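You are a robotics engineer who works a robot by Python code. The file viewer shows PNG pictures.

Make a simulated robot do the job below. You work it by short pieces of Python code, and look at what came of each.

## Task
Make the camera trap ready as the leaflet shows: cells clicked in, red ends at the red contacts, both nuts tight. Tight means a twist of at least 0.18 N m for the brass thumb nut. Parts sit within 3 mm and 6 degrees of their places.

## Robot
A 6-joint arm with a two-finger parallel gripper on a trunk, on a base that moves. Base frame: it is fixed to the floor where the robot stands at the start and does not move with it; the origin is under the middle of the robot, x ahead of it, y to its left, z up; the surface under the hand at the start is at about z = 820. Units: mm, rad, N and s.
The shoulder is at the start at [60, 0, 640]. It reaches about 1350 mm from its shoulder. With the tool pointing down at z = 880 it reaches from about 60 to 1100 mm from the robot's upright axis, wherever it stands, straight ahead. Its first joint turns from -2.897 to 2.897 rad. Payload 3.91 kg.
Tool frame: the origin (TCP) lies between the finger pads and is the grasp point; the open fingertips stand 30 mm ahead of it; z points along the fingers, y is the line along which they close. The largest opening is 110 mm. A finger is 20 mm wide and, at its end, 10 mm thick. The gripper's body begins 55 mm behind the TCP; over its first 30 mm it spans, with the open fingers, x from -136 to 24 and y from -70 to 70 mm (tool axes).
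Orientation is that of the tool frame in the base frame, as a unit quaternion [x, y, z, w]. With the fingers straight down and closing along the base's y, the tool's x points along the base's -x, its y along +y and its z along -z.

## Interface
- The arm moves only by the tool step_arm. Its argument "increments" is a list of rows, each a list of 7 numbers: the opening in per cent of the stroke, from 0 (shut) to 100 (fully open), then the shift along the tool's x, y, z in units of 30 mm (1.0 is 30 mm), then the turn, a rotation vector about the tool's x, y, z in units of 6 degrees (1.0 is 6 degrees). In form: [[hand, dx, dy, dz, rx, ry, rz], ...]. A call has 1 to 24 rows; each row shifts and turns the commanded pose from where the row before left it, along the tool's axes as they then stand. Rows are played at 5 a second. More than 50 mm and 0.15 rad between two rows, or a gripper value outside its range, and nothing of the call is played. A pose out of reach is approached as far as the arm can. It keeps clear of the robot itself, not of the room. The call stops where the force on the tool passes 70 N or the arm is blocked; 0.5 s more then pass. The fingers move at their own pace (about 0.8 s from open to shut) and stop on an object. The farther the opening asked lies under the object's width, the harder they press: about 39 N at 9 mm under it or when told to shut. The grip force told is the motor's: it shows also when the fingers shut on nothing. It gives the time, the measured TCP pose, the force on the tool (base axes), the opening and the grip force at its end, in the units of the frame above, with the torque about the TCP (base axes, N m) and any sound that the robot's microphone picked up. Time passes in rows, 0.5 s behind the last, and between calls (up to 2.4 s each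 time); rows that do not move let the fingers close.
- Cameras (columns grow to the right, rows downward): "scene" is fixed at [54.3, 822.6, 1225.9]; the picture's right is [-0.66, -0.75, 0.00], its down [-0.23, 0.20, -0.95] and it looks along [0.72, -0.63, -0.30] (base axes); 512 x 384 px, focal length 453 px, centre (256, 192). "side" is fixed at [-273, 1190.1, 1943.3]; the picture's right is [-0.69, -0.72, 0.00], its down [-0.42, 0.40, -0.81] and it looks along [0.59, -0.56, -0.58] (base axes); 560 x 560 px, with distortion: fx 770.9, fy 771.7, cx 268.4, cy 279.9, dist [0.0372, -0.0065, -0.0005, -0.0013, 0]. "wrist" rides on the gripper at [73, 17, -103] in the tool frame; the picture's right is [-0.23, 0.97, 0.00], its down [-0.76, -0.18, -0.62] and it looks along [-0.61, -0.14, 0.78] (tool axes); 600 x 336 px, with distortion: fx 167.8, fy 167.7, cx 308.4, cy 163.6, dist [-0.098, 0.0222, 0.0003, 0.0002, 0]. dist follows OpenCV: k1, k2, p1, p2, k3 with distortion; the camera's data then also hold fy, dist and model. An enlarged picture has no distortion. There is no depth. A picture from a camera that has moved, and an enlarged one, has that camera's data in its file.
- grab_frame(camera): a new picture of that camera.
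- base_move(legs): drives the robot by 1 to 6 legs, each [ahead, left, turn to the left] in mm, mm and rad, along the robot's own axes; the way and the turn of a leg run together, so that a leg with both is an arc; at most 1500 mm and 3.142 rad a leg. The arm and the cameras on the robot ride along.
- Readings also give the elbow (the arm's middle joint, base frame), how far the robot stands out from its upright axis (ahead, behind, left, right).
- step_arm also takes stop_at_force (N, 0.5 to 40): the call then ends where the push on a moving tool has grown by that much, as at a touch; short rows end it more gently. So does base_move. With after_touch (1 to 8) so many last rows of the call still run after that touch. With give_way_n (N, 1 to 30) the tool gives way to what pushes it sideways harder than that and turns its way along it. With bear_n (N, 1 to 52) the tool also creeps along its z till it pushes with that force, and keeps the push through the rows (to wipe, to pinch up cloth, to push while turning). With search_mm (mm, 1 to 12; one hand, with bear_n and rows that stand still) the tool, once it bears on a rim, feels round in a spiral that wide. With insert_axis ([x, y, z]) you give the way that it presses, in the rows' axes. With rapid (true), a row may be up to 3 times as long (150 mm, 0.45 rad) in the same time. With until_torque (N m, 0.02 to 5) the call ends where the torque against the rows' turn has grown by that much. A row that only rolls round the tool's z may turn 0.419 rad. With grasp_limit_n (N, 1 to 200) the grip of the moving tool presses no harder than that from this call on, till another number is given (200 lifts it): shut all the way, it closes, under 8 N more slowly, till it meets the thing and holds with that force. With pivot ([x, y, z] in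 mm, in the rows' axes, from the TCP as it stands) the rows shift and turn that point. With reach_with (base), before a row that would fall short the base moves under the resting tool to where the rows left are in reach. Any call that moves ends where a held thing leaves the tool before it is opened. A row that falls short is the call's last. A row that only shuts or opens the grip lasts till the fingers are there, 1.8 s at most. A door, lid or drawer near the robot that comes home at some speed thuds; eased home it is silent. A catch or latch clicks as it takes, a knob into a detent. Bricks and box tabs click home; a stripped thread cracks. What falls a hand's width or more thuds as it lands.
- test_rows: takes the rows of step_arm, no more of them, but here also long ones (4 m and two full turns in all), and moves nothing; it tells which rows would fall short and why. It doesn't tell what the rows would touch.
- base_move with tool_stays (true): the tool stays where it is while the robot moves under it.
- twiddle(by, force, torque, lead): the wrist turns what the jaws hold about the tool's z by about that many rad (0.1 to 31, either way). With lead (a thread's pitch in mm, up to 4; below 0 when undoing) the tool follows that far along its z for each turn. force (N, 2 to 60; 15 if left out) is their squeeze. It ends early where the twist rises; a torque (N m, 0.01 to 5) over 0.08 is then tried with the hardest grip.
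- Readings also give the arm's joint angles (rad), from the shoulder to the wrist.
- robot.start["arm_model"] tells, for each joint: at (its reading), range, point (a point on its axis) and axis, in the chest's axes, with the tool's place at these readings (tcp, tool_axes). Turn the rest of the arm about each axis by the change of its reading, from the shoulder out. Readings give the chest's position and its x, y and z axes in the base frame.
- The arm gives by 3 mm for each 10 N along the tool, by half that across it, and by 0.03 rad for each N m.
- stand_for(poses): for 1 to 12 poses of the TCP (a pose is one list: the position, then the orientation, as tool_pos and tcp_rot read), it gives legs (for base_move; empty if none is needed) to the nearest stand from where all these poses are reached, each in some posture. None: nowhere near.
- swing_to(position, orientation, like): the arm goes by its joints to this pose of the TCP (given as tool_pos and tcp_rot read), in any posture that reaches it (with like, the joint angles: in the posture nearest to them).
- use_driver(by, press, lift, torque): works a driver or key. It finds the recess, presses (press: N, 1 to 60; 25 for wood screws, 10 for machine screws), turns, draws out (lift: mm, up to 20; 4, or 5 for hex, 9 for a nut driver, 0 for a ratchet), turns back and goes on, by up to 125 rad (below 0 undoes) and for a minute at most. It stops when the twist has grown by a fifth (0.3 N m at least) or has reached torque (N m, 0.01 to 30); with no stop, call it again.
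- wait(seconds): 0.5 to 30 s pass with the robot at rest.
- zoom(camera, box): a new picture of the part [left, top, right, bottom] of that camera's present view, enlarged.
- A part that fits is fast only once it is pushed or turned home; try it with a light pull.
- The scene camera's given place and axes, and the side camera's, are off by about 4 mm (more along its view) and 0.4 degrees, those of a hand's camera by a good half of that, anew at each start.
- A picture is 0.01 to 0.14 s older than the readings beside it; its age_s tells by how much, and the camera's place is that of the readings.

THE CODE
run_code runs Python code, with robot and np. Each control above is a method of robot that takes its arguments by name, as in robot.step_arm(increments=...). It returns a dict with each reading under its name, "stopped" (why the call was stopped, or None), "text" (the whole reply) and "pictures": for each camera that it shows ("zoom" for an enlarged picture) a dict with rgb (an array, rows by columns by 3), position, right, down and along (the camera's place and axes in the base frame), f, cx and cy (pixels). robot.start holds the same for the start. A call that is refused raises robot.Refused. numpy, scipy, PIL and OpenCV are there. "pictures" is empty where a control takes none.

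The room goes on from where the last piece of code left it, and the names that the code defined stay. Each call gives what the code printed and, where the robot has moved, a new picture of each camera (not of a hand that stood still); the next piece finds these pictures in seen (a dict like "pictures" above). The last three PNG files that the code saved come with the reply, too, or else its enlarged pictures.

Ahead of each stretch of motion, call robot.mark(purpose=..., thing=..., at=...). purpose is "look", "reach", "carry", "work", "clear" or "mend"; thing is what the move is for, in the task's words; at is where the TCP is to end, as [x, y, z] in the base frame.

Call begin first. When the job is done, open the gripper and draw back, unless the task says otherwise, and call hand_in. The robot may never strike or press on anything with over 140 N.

Request:
begin()

```text
The code runs in /workdir/runs/start0.
t: 0.0
tool_pos: [564.7, 29.5, 1101.4]
tcp_rot: [0.0, 1.0, 0.001, 0.0]
wrist_force: [-0.2, 0.3, 0.3]
wrist_torque: [0.04, 0.02, 0.02]
gripper_width: 110.2
grip_force: 0.0
joint angles: [-0.058, -0.148, 0.0, 1.67, 0.002, 1.62, 0.058]
elbow: [17.4, -2.6, 1235.5]
robot x, y, heading: [-0.7, 1.7, 0.004]
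stands out: [702.0, 305.0, 305.0, 305.0]
chest position: [61.7, 0.7, 639.1]
chest axes: [[1.0, 0.0, -0.0023], [0.0, 1.0, -0.0001], [0.0023, 0.0001, 1.0]]
at 0 s; pictures: scene, wrist, side
```

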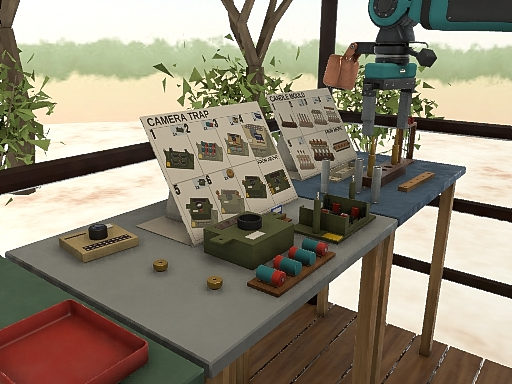

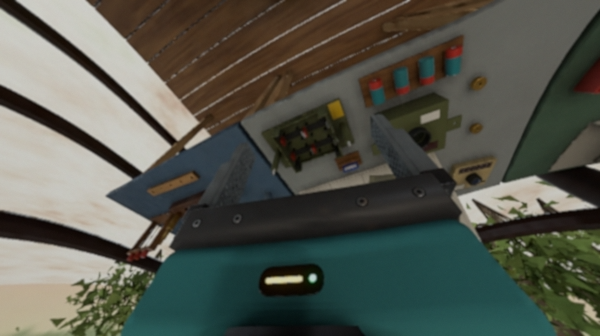

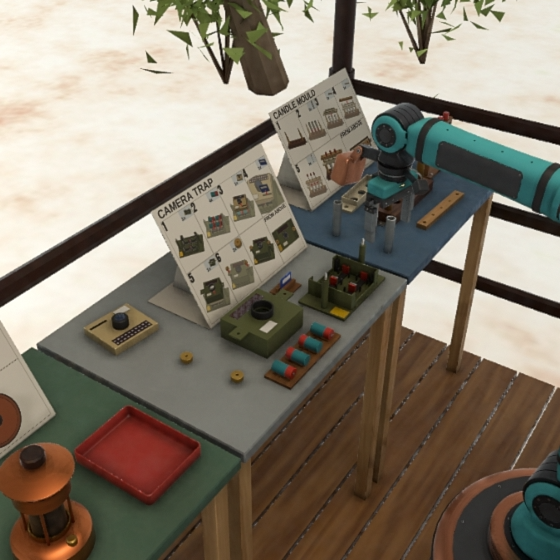

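```python
from PIL import Image
def save(p,name,scale=1):
    im=Image.fromarray(p['rgb'] if isinstance(p,dict) else p)
    if scale!=1: im=im.resize((int(im.width*scale),int(im.height*scale)),Image.LANCZOS)
    im.save(name)
r=robot.zoom(camera='scene',box=[135,95,305,250]); save(r['pictures']['zoom'],'a.png',1.5)
print(r['text']); print({k:v for k,v in r['pictures']['zoom'].items() if k!='rgb'}, r['pictures']['zoom']['rgb'].shape)
r=robot.zoom(camera='side',box=[145,140,315,330]); save(r['pictures']['zoom'],'b.png',1.5)
print(robot.start.keys()); print(robot.start['arm_model'])
```

```text
2.48 times; it has an f, cx and cy of its own
{'position': array([  54.3,  822.6, 1225.9]), 'right': array([-0.6605, -0.7509,  0.    ]), 'down': array([-0.2253,  0.1982, -0.9539]), 'along': array([ 0.7163, -0.63  , -0.3001]), 'f': 1123.3, 'cx': 345.2, 'cy': 240.3, 'age_s': 0.031} (384, 512, 3)
dict_keys(['stopped', 'text', 't', 'tool_pos', 'tcp_rot', 'wrist_force', 'wrist_torque', 'gripper_width', 'grip_force', 'joint angles', 'elbow', 'robot x, y, heading', 'stands out', 'chest position', 'chest axes', 'pictures', 'arm_model'])
{'at': [-0.05812, -0.14923, 0.0, 1.66958, 0.00105, 1.61932, 0.05847], 'range': [[-2.86234, 2.86234], [-1.46608, 2.05949], [0.0, 0.0], [0.03491, 2.56563], [-2.86234, 2.86234], [-2.00713, 2.00713], [-3.00197, 3.00197]], 'point': [[-1.1, 0.0, -149.3], [-1.5, -0.1, 0.7], [-28.3, -1.6, 176.5], [-45.1, -2.6, 593.6], [127.0, 7.5, 649.1], [497.9, 29.0, 668.7], [498.2, 29.1, 598.7]], 'axis': [[0.0023, 0.0001, -1.0], [-0.058, 0.9983, -0.0001], [0.0, 0.0, 0.0], [-0.058, 0.9983, -0.0001], [0.9969, 0.058, 0.0528], [-0.0581, 0.9983, 0.0009], [0.0042, 0.0012, -1.0]], 'slides': [False, False, False, False, False, False, False], 'tcp': [498.8, 29.3, 463.7], 'tool_axes': [[-1.0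, 0.0003, -0.0042], [0.0003, 1.0, 0.0012], [0.0042, 0.0012, -1.0]]}
at 0 s; pictures: a.png, b.png
```

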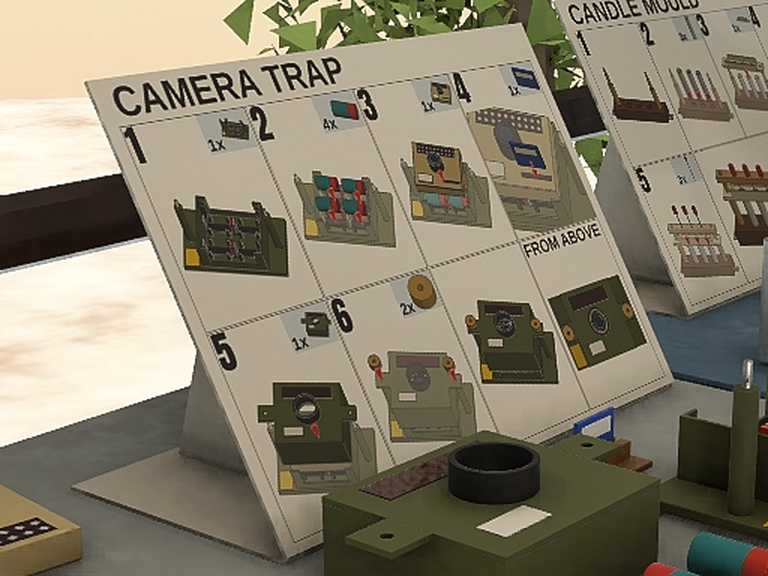

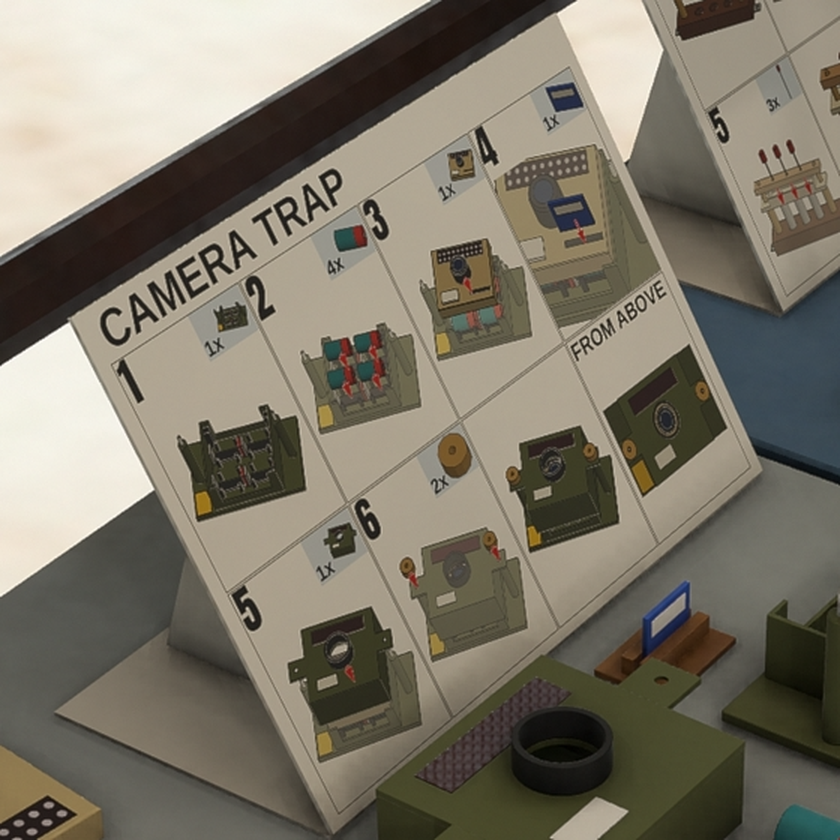

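```python
def Z(cam,box,name=None,scale=1):
    r=robot.zoom(camera=cam,box=box); p=r['pictures']['zoom']
    if name: save(p,name,scale)
    return p
Z('side',[168,195,248,275],'a.png',1.6)
Z('side',[215,150,295,230],'b.png',1.6)
Z('side',[235,195,315,275],'c.png',1.6)
```

```text
at 0 s; pictures: a.png, b.png, c.png
```

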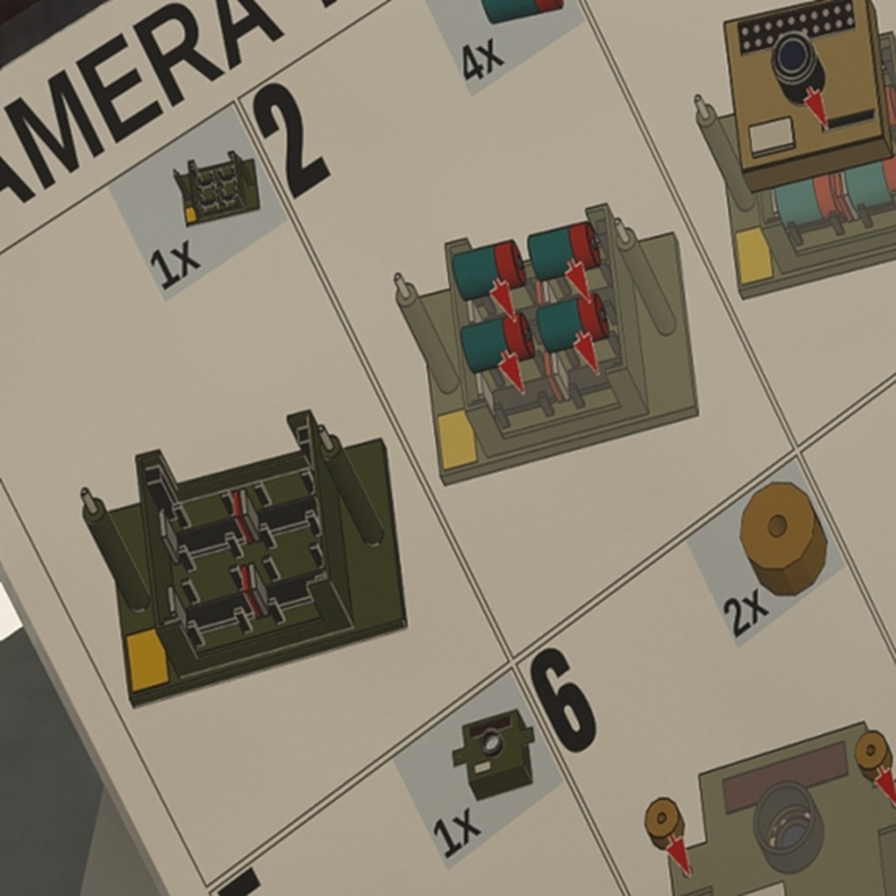

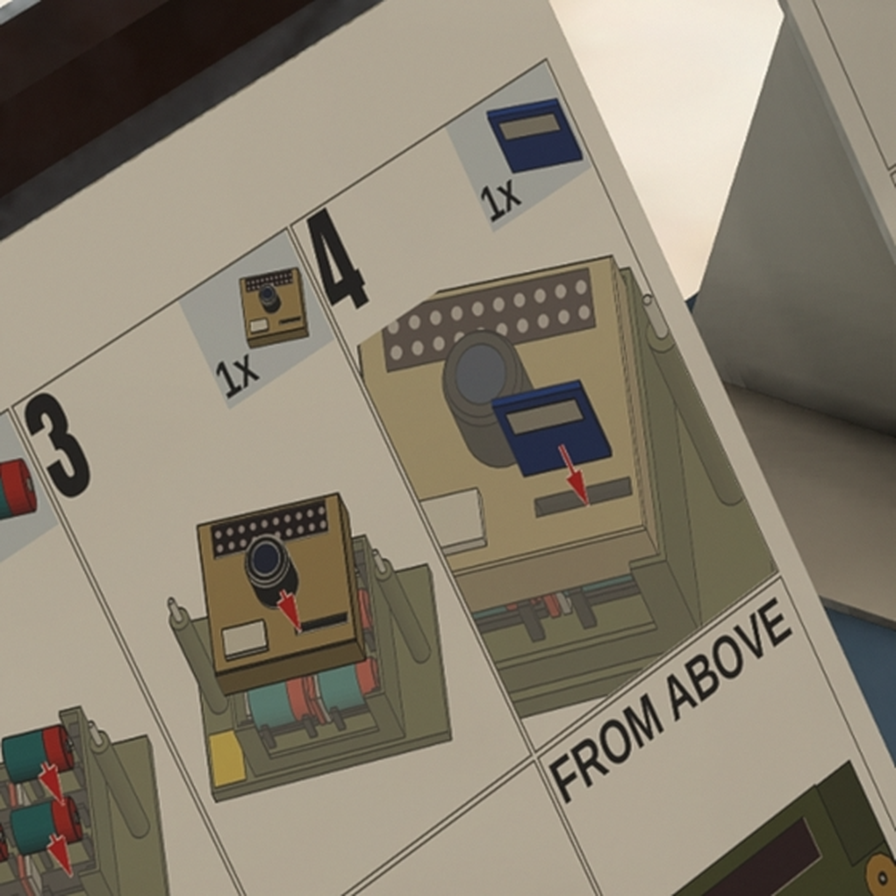

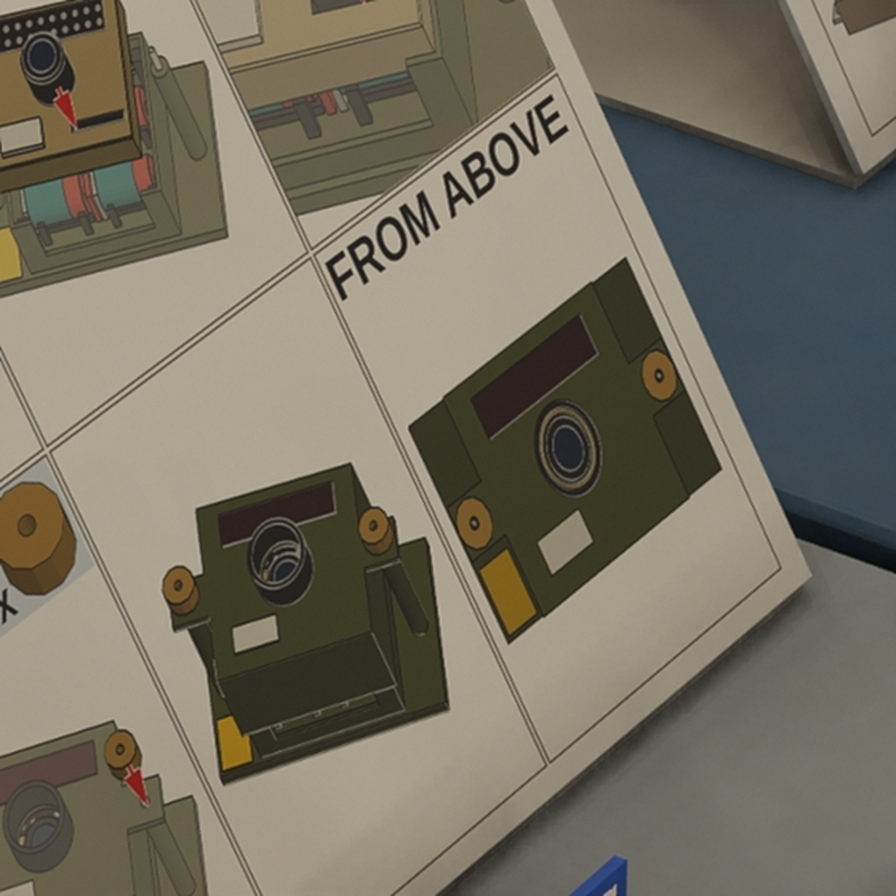

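```python
Z('side',[295,232,390,327],'a.png',1.6)
Z('side',[255,305,350,400],'b.png',1.6)
Z('side',[215,265,310,360],'c.png',1.6)
```

```text
at 0 s; pictures: a.png, b.png, c.png
```

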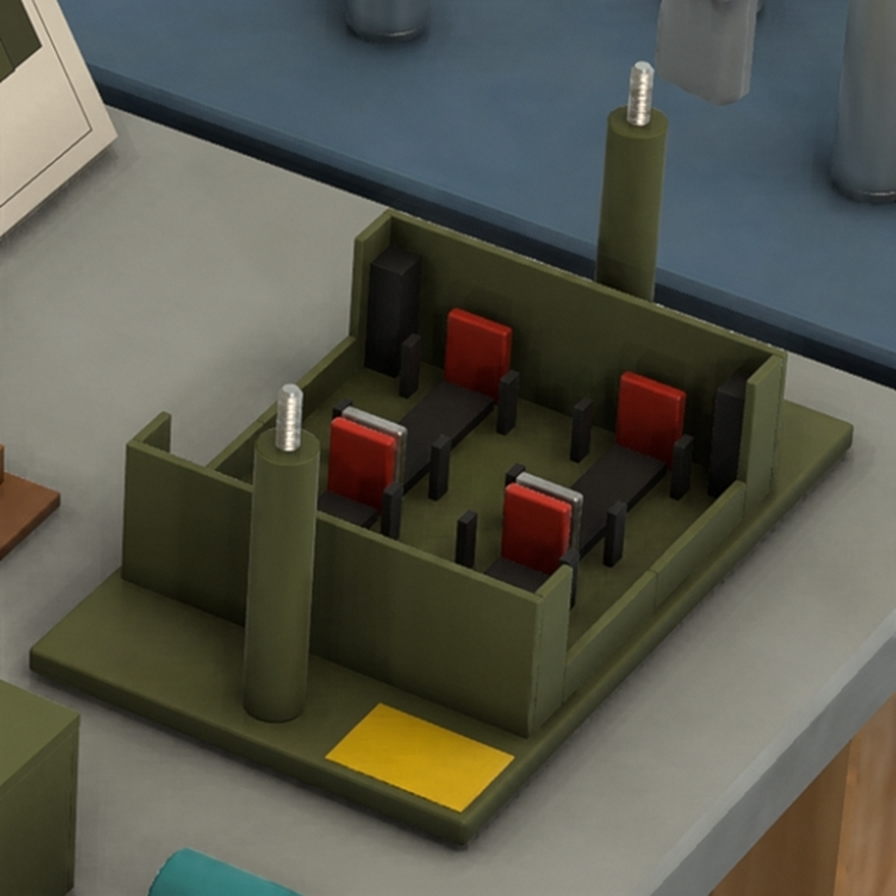

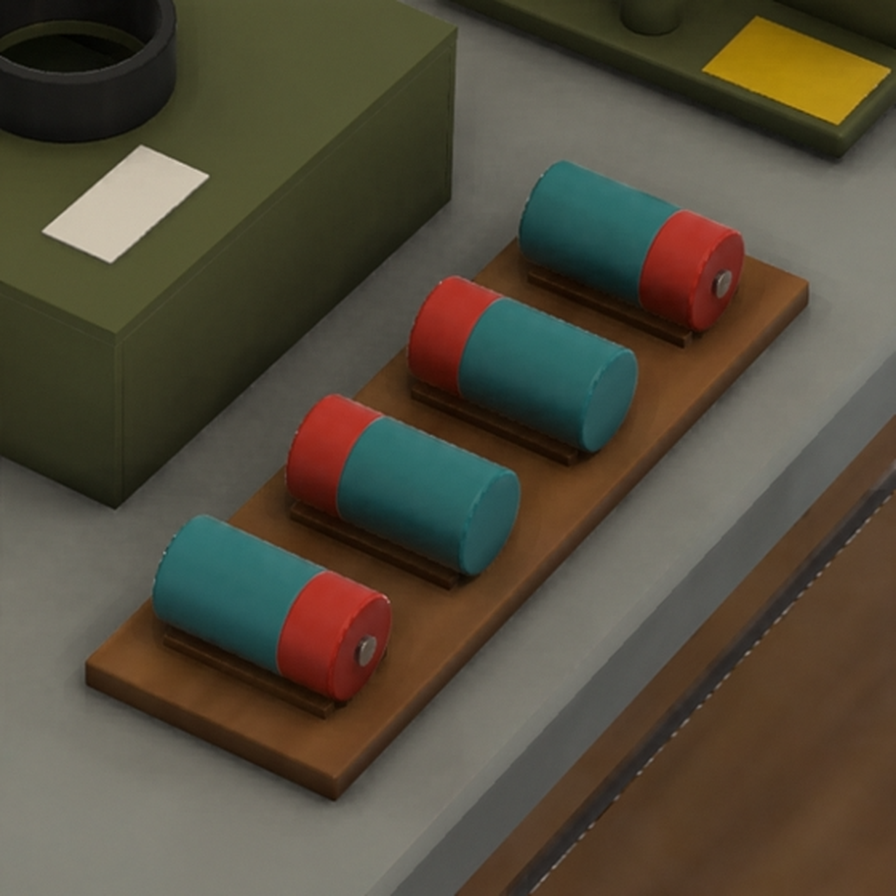

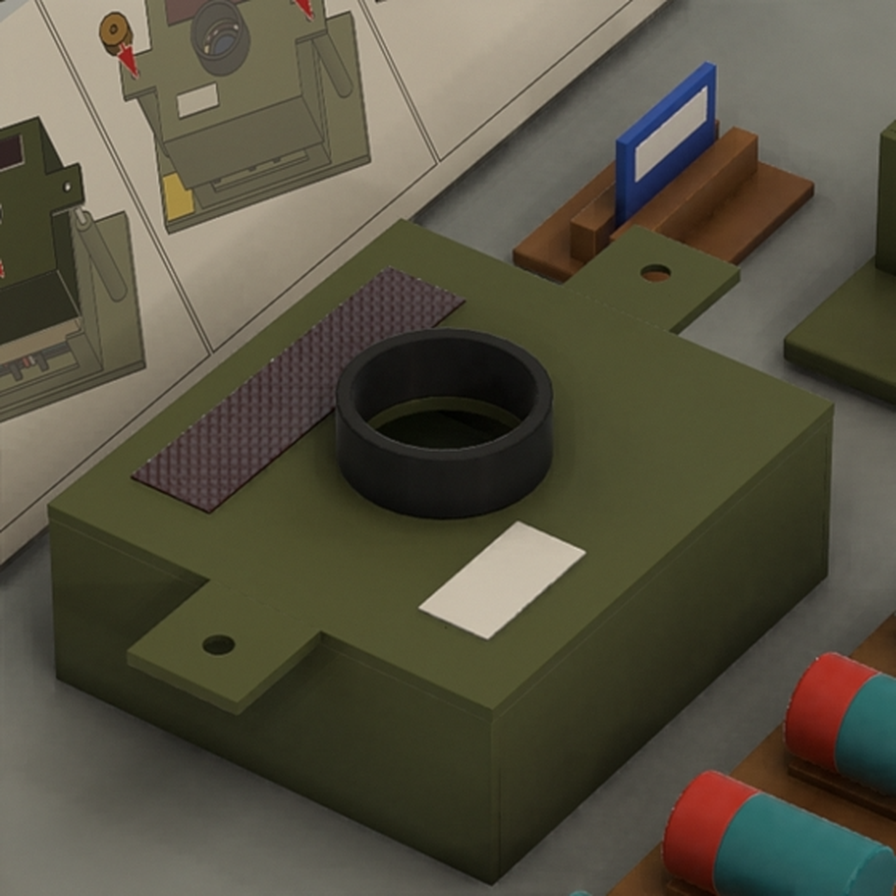

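```python
Z('side',[75,290,170,385],'a.png',1.6)
Z('side',[165,320,260,415],'b.png',1.6)
Z('scene',[290,165,385,250],'c.png',2)
```

```text
at 0 s; pictures: a.png, b.png, c.png
```

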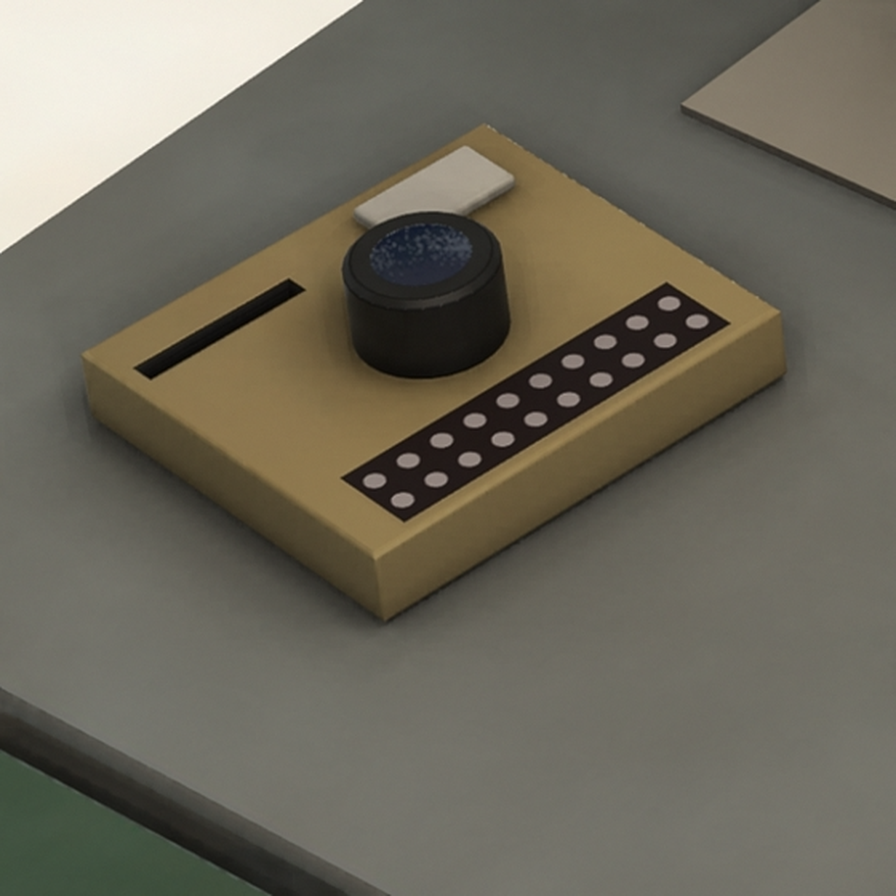

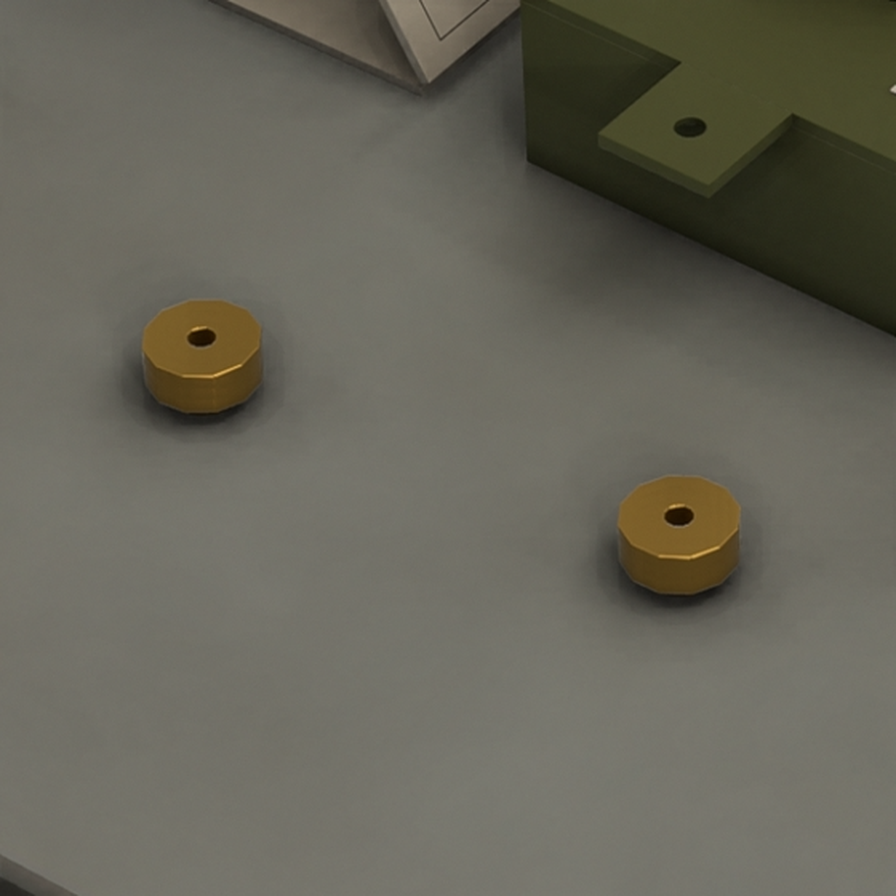

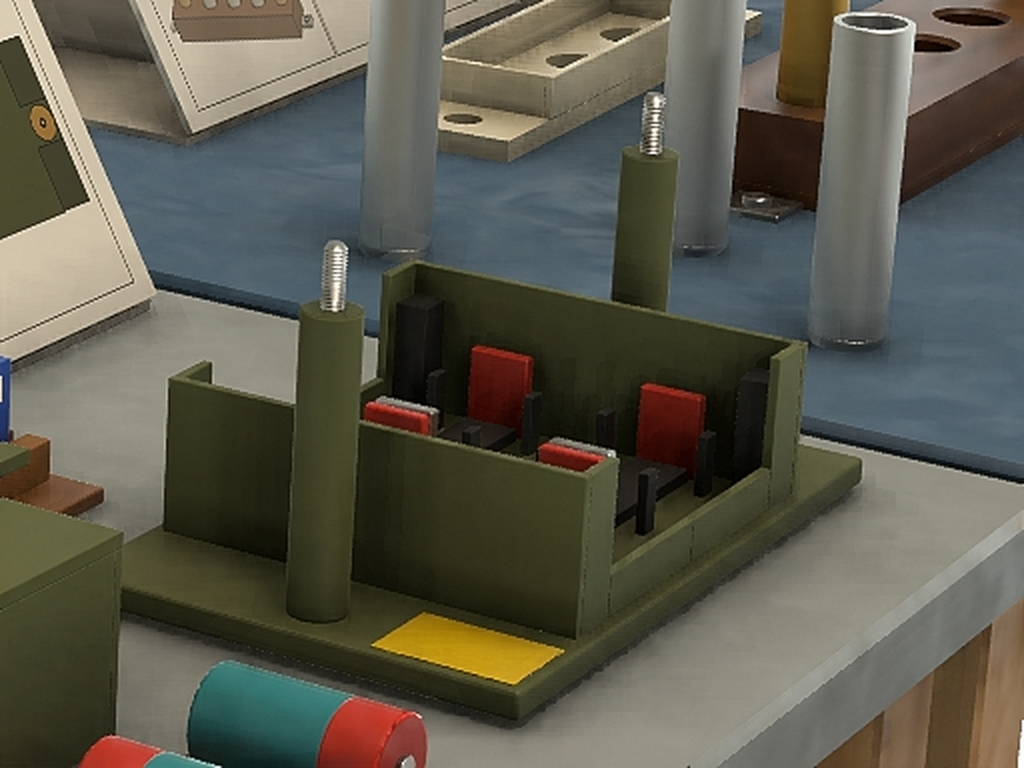

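```python
import cv2, pickle
from scipy.spatial.transform import Rotation as R
for c,p in robot.start['pictures'].items(): print(c,{k:v for k,v in p.items() if k!='rgb'})
W1=Z('wrist',[255,85,375,185],'a.png',2)
W2=Z('wrist',[350,25,500,125],'b.png',2)
W3=Z('wrist',[375,85,505,195],'c.png',2)
for p in (W1,W2,W3): print({k:v for k,v in p.items() if k!='rgb'},p['rgb'].shape)
```

```text
scene {'position': array([  54.3,  822.6, 1225.9]), 'right': array([-0.6605, -0.7509,  0.    ]), 'down': array([-0.2253,  0.1982, -0.9539]), 'along': array([ 0.7163, -0.63  , -0.3001]), 'f': 453.4, 'cx': 256.0, 'cy': 192.0, 'age_s': 0.031}
wrist {'position': array([ 491.9,   46.4, 1202. ]), 'right': array([0.2285, 0.9736, 0.0011]), 'down': array([ 0.762 , -0.1795,  0.6223]), 'along': array([ 0.606 , -0.1414, -0.7828]), 'f': 167.8, 'cx': 308.4, 'cy': 163.6, 'fy': 167.7, 'dist': array([-0.098 ,  0.0222,  0.0003,  0.0002,  0.    ]), 'model': 'radial', 'age_s': 0.035}
side {'position': array([-273. , 1190.1, 1943.3]), 'right': array([-0.6918, -0.7221,  0.    ]), 'down': array([-0.4198,  0.4021, -0.8137]), 'along': array([ 0.5876, -0.5629, -0.5813]), 'f': 770.9, 'cx': 268.4, 'cy': 279.9, 'fy': 771.7, 'dist': array([ 0.0372, -0.0065, -0.0005, -0.0013,  0.    ]), 'model': 'radial', 'age_s': 0.043}
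{'position': array([ 491.9,   46.4, 1202. ]), 'right': array([0.2285, 0.9736, 0.0011]), 'down': array([ 0.762 , -0.1795,  0.6223]), 'along': array([ 0.606 , -0.1414, -0.7828]), 'f': 538.5, 'cx': 277.4, 'cy': 261.9, 'age_s': 0.035} (332, 600, 3)
{'position': array([ 491.9,   46.4, 1202. ]), 'right': array([0.2285, 0.9736, 0.0011]), 'down': array([ 0.762 , -0.1795,  0.6223]), 'along': array([ 0.606 , -0.1414, -0.7828]), 'f': 479.0, 'cx': -66.2, 'cy': 443.3, 'age_s': 0.035} (332, 600, 3)
{'position': array([ 491.9,   46.4, 1202. ]), 'right': array([0.2285, 0.9736, 0.0011]), 'down': array([ 0.762 , -0.1795,  0.6223]), 'along': array([ 0.606 , -0.1414, -0.7828]), 'f': 452.6, 'cx': -88.2, 'cy': 237.7, 'age_s': 0.035} (332, 600, 3)
at 0 s; pictures: a.png, b.png, c.png
```

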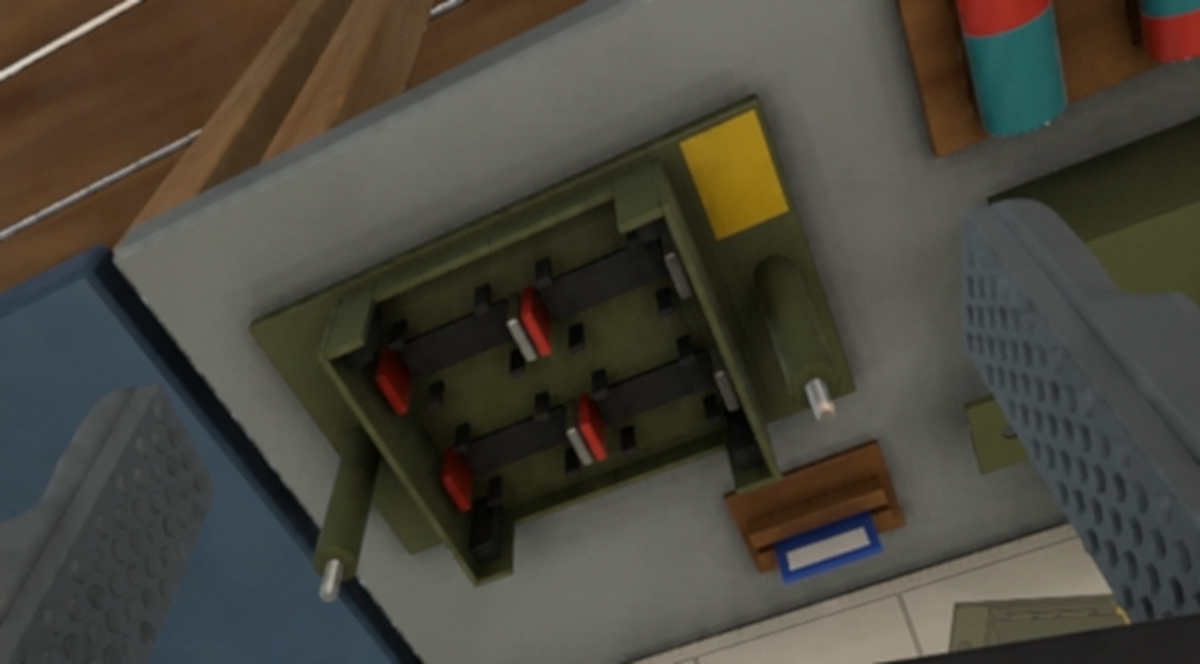

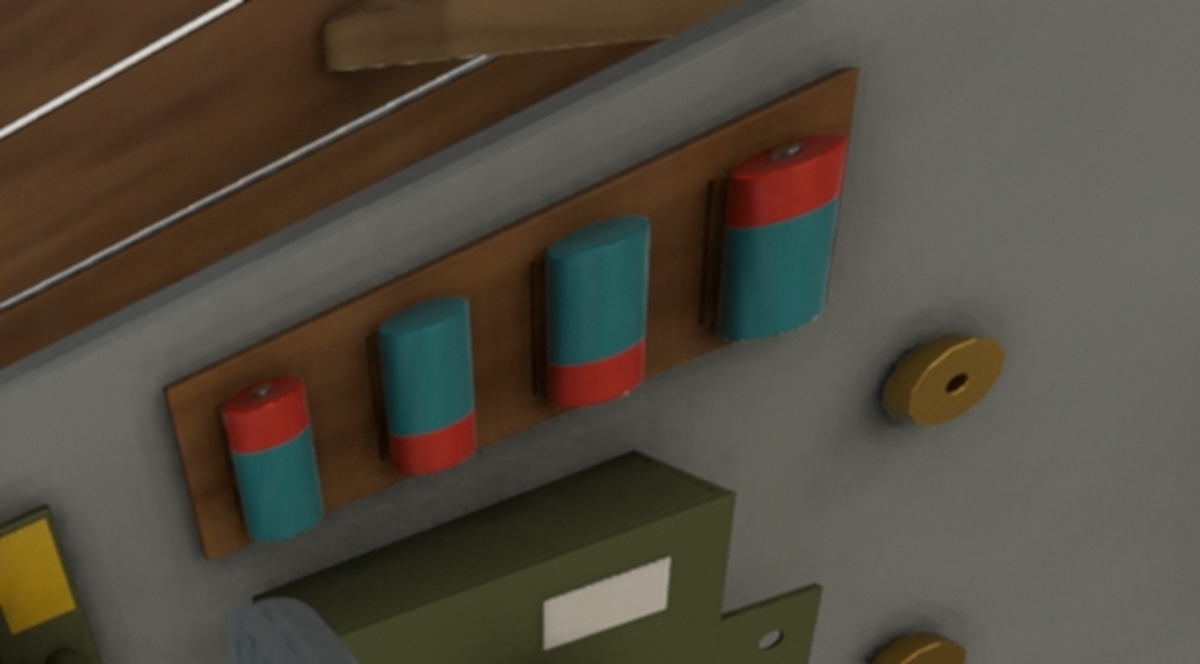

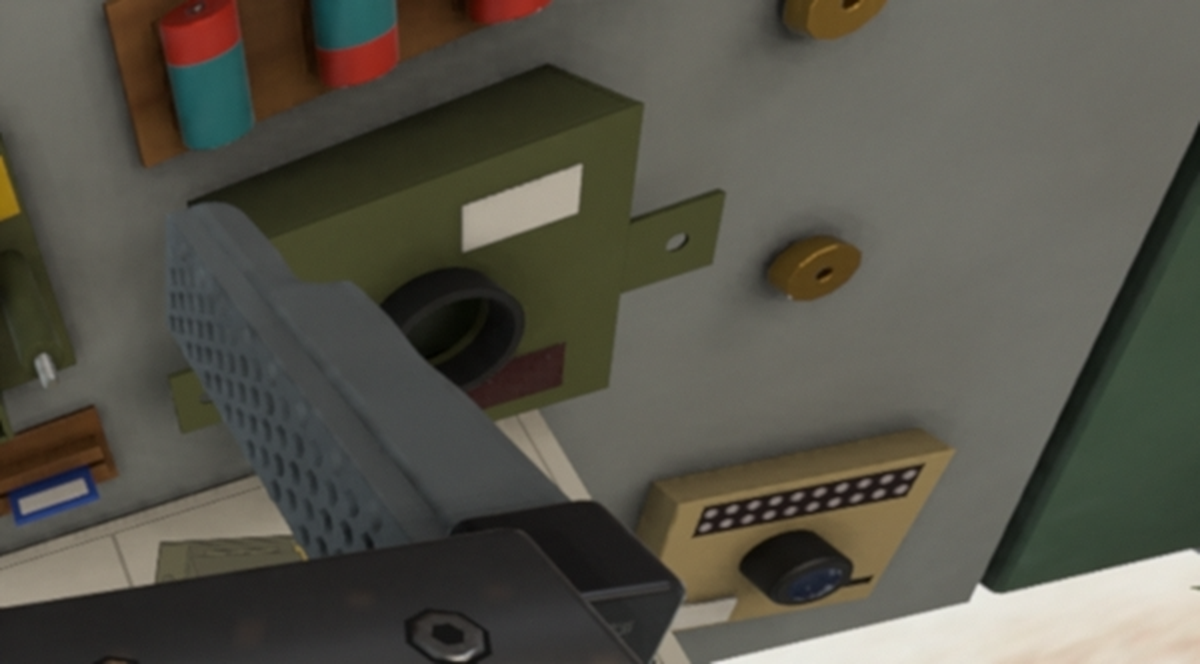

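```python
PICS={}
def ZZ(key,cam,box,name=None,scale=1):
    p=dict(robot.zoom(camera=cam,box=box)['pictures']['zoom']); p['scale']=scale; p['cam']=cam
    PICS[key]=p
    if name: save(p,name,scale)
    return p
def Rm(p): 
    M=np.array([p['right'],p['down'],p['along']]).T
    U,S,Vt=np.linalg.svd(M); return U@Vt
def ray(p,uv):
    s=p.get('scale',1); u,v=uv[0]/s,uv[1]/s
    d=Rm(p)@np.array([(u-p['cx'])/p['f'],(v-p['cy'])/p['f'],1.0]); return np.array(p['position'],float),d/np.linalg.norm(d)
def proj(p,X):
    X=np.atleast_2d(X); c=(X-p['position'])@Rm(p); s=p.get('scale',1)
    return np.c_[(p['f']*c[:,0]/c[:,2]+p['cx'])*s,(p['f']*c[:,1]/c[:,2]+p['cy'])*s]
def tri(obs):
    A=np.zeros((3,3));b=np.zeros(3);rs=[]
    for k,uv in obs:
        o,d=ray(PICS[k],uv);M=np.eye(3)-np.outer(d,d);A+=M;b+=M@o;rs.append((o,M))
    X=np.linalg.solve(A,b); return X,[round(float(np.linalg.norm(M@(X-o))),2) for o,M in rs]
def onz(k,uv,z):
    o,d=ray(PICS[k] if isinstance(k,str) else k,uv); return o+d*(z-o[2])/d[2]
ZZ('sd_base','side',[295,232,390,327],None,1.6)
ZZ('sd_cells','side',[255,305,350,400],None,1.6)
ZZ('sd_cover','side',[215,265,310,360],None,1.6)
ZZ('sd_board','side',[75,290,170,385],None,1.6)
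ZZ('sd_nuts','side',[165,320,260,415],None,1.6)
ZZ('sc_base','scene',[290,165,385,250],None,2)
ZZ('w0_base','wrist',[255,85,375,185],None,2)
ZZ('w0_cells','wrist',[350,25,500,125],None,2)
ZZ('w0_cover','wrist',[375,85,505,195],None,2)
OBS={
'y_fl':[('sd_base',(461,809)),('sc_base',(513,682)),('w0_base',(754,110))],
'y_fr':[('sd_base',(514,758)),('sc_base',(565,651)),('w0_base',(680,144))],
'y_br':[('sd_base',(381,705)),('sc_base',(423,613)),('w0_base',(719,239))],
'y_bl':[('sd_base',(327,756)),('sc_base',(372,644)),('w0_base',(788,210))],
'p_fr':[('sd_base',(853,425)),('sc_base',(862,459)),('w0_base',(251,326))],
'p_bl':[('sd_base',(31,652)),('w0_base',(855,391))],
'stL':[('sd_base',(290,388)),('sc_base',(336,242)),('w0_base',(825,410))],
'stR':[('sd_base',(642,65)),('sc_base',(655,94)),('w0_base',(328,594))],
'w_bl':[('sd_base',(126,441)),('sc_base',(168,379)),('w0_base',(780,479))],
'w_fl':[('sd_base',(537,598)),('sc_base',(586,476)),('w0_base',(673,202))],
'w_br':[('sd_base',(388,208)),('sc_base',(417,260)),('w0_base',(476,586))],
'w_fr':[('sd_base',(787,354)),('sc_base',(806,342)),('w0_base',(319,356))],
}
np.set_printoptions(precision=2,suppress=True,linewidth=150)
for k,o in OBS.items(): print(k,*tri(o))
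ZZ('sc_cells','scene',[240,228,340,303],'a.png',2)
ZZ('sc_cover','scene',[198,195,302,273],'b.png',2)
ZZ('sc_left','scene',[50,190,230,325],'c.png',2)
```

```text
y_fl [622.83  86.28 827.25] [1.5, 0.97, 0.62]
y_fr [628.47  59.82 826.08] [1.65, 1.44, 0.26]
y_br [666.12  68.28 826.57] [1.28, 1.07, 0.27]
y_bl [660.76  94.05 827.08] [1.35, 1.08, 0.37]
p_fr [ 661.31 -114.08  825.01] [2.04, 1.23, 0.81]
p_bl [746.39 113.64 822.42] [0.13, 0.13]
stL [684.23  87.06 923.78] [2.22, 1.57, 1.15]
stR [720.92 -87.84 922.83] [2.39, 1.76, 0.67]
w_bl [749.2   75.53 868.69] [1.64, 1.21, 0.76]
w_fl [630.39  53.12 870.48] [1.7, 1.3, 0.42]
w_br [774.45 -52.76 868.83] [2.47, 2.2, 0.3]
w_fr [657.89 -76.9  868.38] [1.98, 1.48, 0.54]
at 0 s; pictures: a.png, b.png, c.png
```

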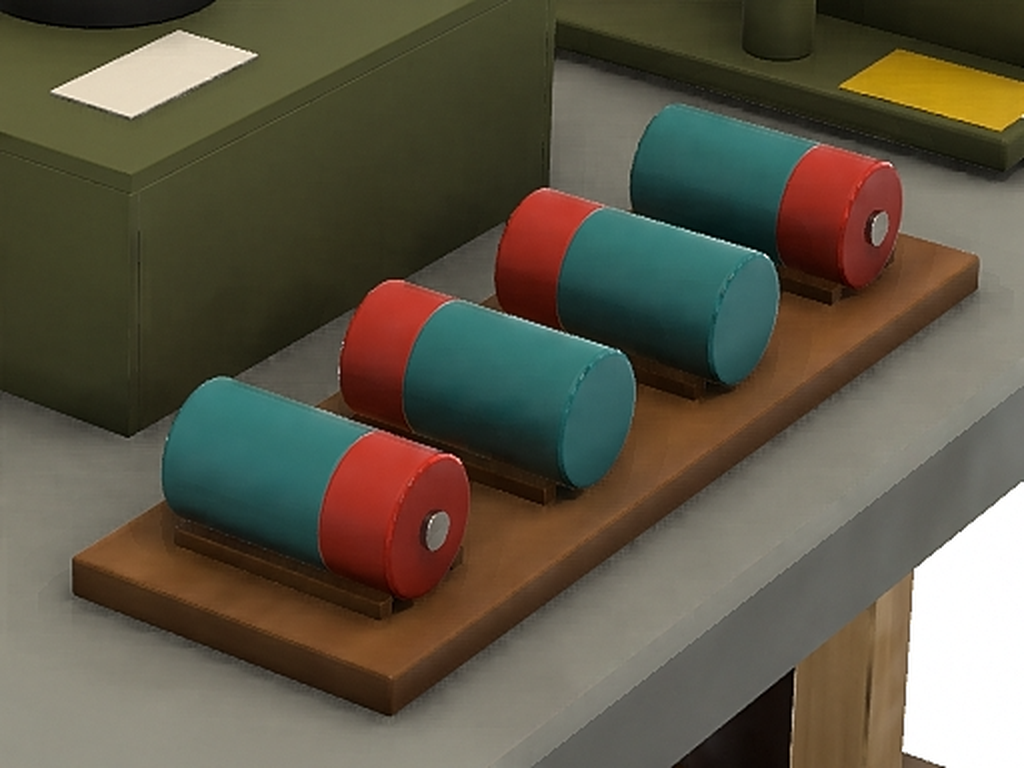

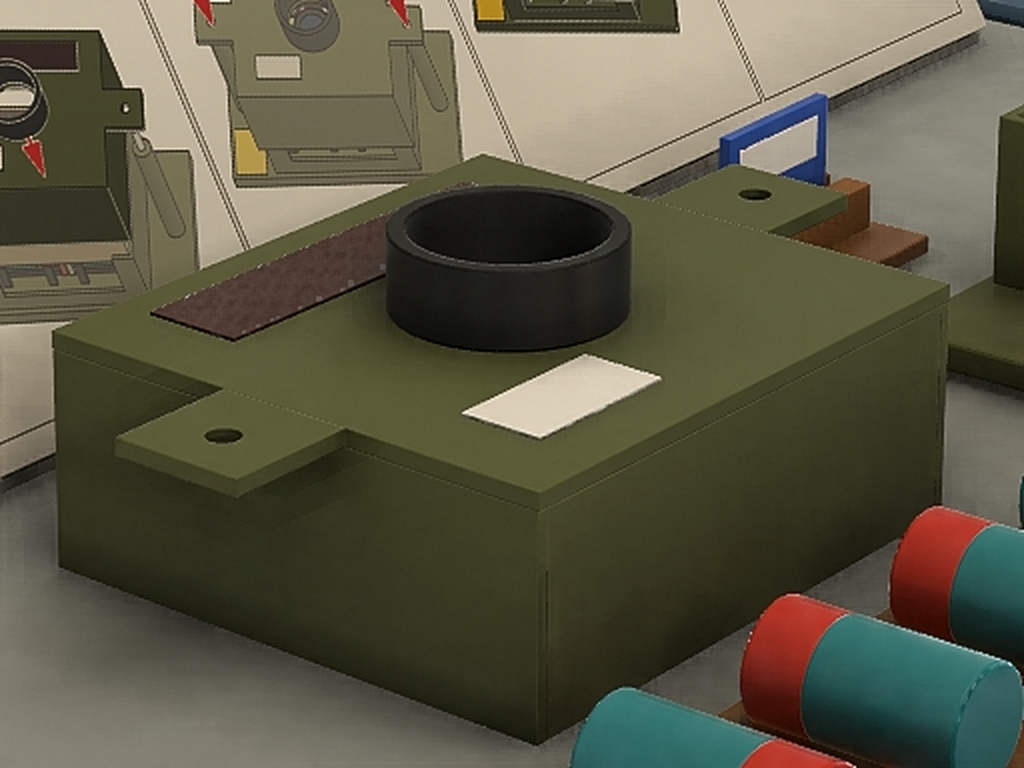

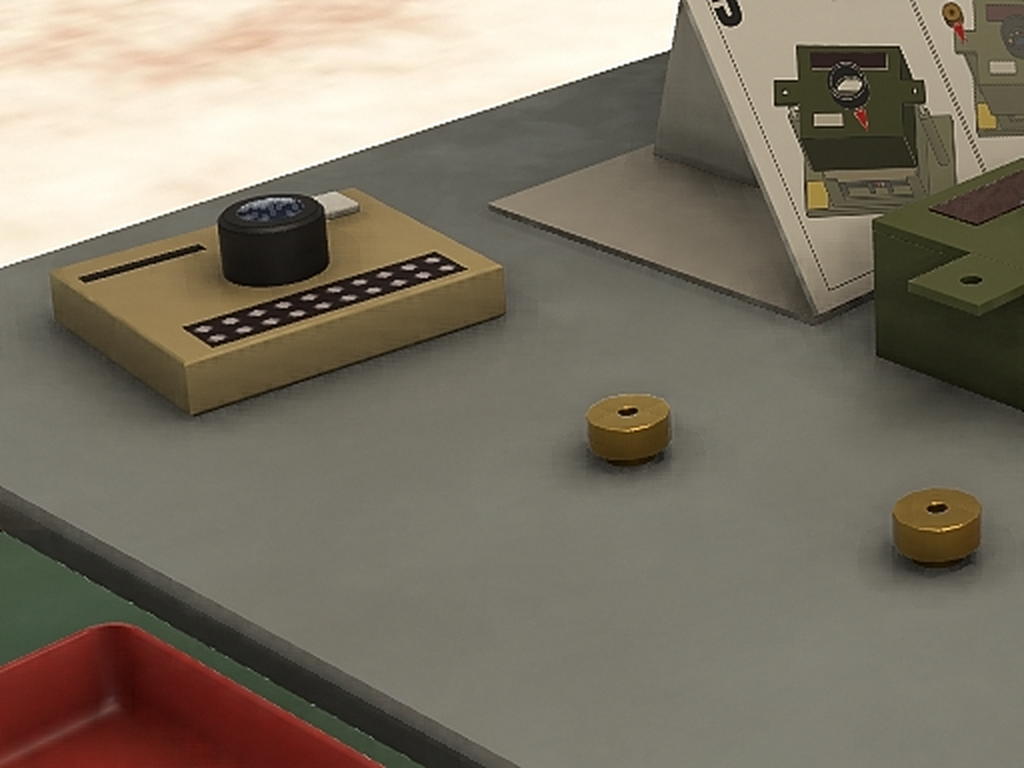

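```python
OBS.update({
'tr_fl':[('sd_cells',(335,778)),('sc_cells',(394,680)),('w0_cells',(858,68))],
'tr_bl':[('sd_cells',(86,663)),('sc_cells',(73,558))],
'tr_fr':[('sd_cells',(809,283)),('sc_cells',(978,257)),('w0_cells',(165,388))],
'nub4':[('sd_cells',(368,651)),('sc_cells',(438,531)),('w0_cells',(787,150))],
'nub1':[('sd_cells',(724,284)),('sc_cells',(879,229)),('w0_cells',(262,390))],
'cl_fl':[('sd_cover',(488,639)),('sc_cover',(542,438)),('w0_cover',(583,164))],
'cl_fr':[('sd_cover',(586,552)),('sc_cover',(662,378)),('w0_cover',(462,207))],
'cl_br':[('sd_cover',(519,521)),('sc_cover',(586,354)),('w0_cover',(464,252))],
'cl_bl':[('sd_cover',(418,607)),('sc_cover',(463,413)),('w0_cover',(579,212))],
'c_fl':[('sd_cover',(492,711)),('sc_cover',(540,493)),('w0_cover',(643,103))],
'c_flb':[('sd_cover',(494,884)),('sc_cover',(538,744)),('w0_cover',(548,64))],
'c_bl':[('sd_cover',(48,508)),('sc_cover',(52,331)),('w0_cover',(608,386))],
'c_br':[('sd_cover',(404,218)),('sc_cover',(484,154))],
'c_fr':[('sd_cover',(834,404)),('sc_cover',(949,285))],
'c_hL':[('sd_cover',(219,645)),('sc_cover',(224,436)),('w0_cover',(678,241))],
'c_hR':[('sd_cover',(655,272)),('sc_cover',(755,194))],
'nutA':[('sd_nuts',(679,516)),('sc_left',(937,508)),('w0_cells',(957,382))],
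'nutB':[('sd_nuts',(202,337)),('sc_left',(628,411)),('w0_cover',(824,274))],
'b_1':[('sd_board',(378,557)),('sc_left',(187,365)),('w0_cover',(955,450))],
'b_2':[('sd_board',(781,311)),('sc_left',(504,266)),('w0_cover',(677,505))],
'b_3':[('sd_board',(486,124)),('sc_left',(353,187))],
'b_4':[('sd_board',(82,355)),('sc_left',(51,269)),('w0_cover',(869,598))],
'b_1b':[('sd_board',(386,622)),('sc_left',(193,414)),('w0_cover',(924,428))],
'b_lens':[('sd_board',(421,254)),('sc_left',(272,209)),('w0_cover',(819,581))],
'card_l':[('sd_cover',(620,140)),('sc_cover',(724,137)),('w0_base',(882,549))],
'card_r':[('sd_cover',(712,64)),('sc_cover',(824,95)),('w0_base',(784,581))],
})
for k,o in OBS.items(): print(k,*tri(o))
ZZ('sc_hand0','scene',[320,40,440,150],'a.png',2)
ZZ('sd_hand0','side',[325,135,435,245],'b.png',1.6)
ZZ('w0_all','wrist',[150,60,470,240],'c.png',2)
```

```text
y_fl [622.83  86.28 827.25] [1.5, 0.97, 0.62]
y_fr [628.47  59.82 826.08] [1.65, 1.44, 0.26]
y_br [666.12  68.28 826.57] [1.28, 1.07, 0.27]
y_bl [660.76  94.05 827.08] [1.35, 1.08, 0.37]
p_fr [ 661.31 -114.08  825.01] [2.04, 1.23, 0.81]
p_bl [746.39 113.64 822.42] [0.13, 0.13]
stL [684.23  87.06 923.78] [2.22, 1.57, 1.15]
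stR [720.92 -87.84 922.83] [2.39, 1.76, 0.67]
w_bl [749.2   75.53 868.69] [1.64, 1.21, 0.76]
w_fl [630.39  53.12 870.48] [1.7, 1.3, 0.42]
w_br [774.45 -52.76 868.83] [2.47, 2.2, 0.3]
w_fr [657.89 -76.9  868.38] [1.98, 1.48, 0.54]
tr_fl [546.85 339.28 824.49] [1.11, 1.06, 0.11]
tr_bl [608.59 357.11 828.76] [0.73, 0.73]
tr_fr [588.92 134.18 823.48] [1.75, 0.87, 1.28]
nub4 [560.9  315.33 838.04] [0.99, 1.0, 0.16]
nub1 [592.35 162.68 837.65] [1.16, 1.2, 0.16]
cl_fl [669.24 290.74 872.31] [1.51, 1.42, 0.27]
cl_fr [677.05 251.36 871.69] [1.55, 1.43, 0.39]
cl_br [696.1  255.21 872.25] [1.44, 1.33, 0.27]
cl_bl [688.94 294.46 872.31] [1.49, 1.41, 0.35]
c_fl [651.4  306.55 870.87] [1.61, 1.54, 0.41]
c_flb [651.74 306.37 817.58] [0.99, 0.95, 0.23]
c_bl [779.11 330.47 870.79] [1.99, 2.33, 1.06]
c_br [800.05 194.94 874.56] [1.07, 1.07]
c_fr [673.96 170.9  873.2 ] [1.2, 1.2]
c_hL [711.73 336.41 871.33] [1.44, 1.63, 0.92]
c_hR [741.18 164.74 873.75] [1.39, 1.39]
nutA [646.91 399.7  833.31] [1.19, 1.44, 0.79]
nutB [769.09 438.44 833.31] [1.53, 2.24, 1.16]
b_1 [889.72 540.56 838.61] [1.78, 3.08, 1.69]
b_2 [898.38 416.79 838.06] [1.97, 2.94, 1.6]
b_3 [995.91 432.73 848.18] [1.09, 1.09]
b_4 [1000.98  548.57  839.5 ] [2.87, 4.48, 2.3]
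b_1b [888.72 541.35 820.45] [2.28, 3.08, 1.32]
b_lens [947.63 483.68 863.51] [1.7, 3.52, 2.61]
card_l [804.01 114.47 857.46] [1.87, 1.64, 0.98]
card_r [812.15  72.74 857.1 ] [1.92, 1.62, 0.52]
at 0 s; pictures: a.png, b.png, c.png
```

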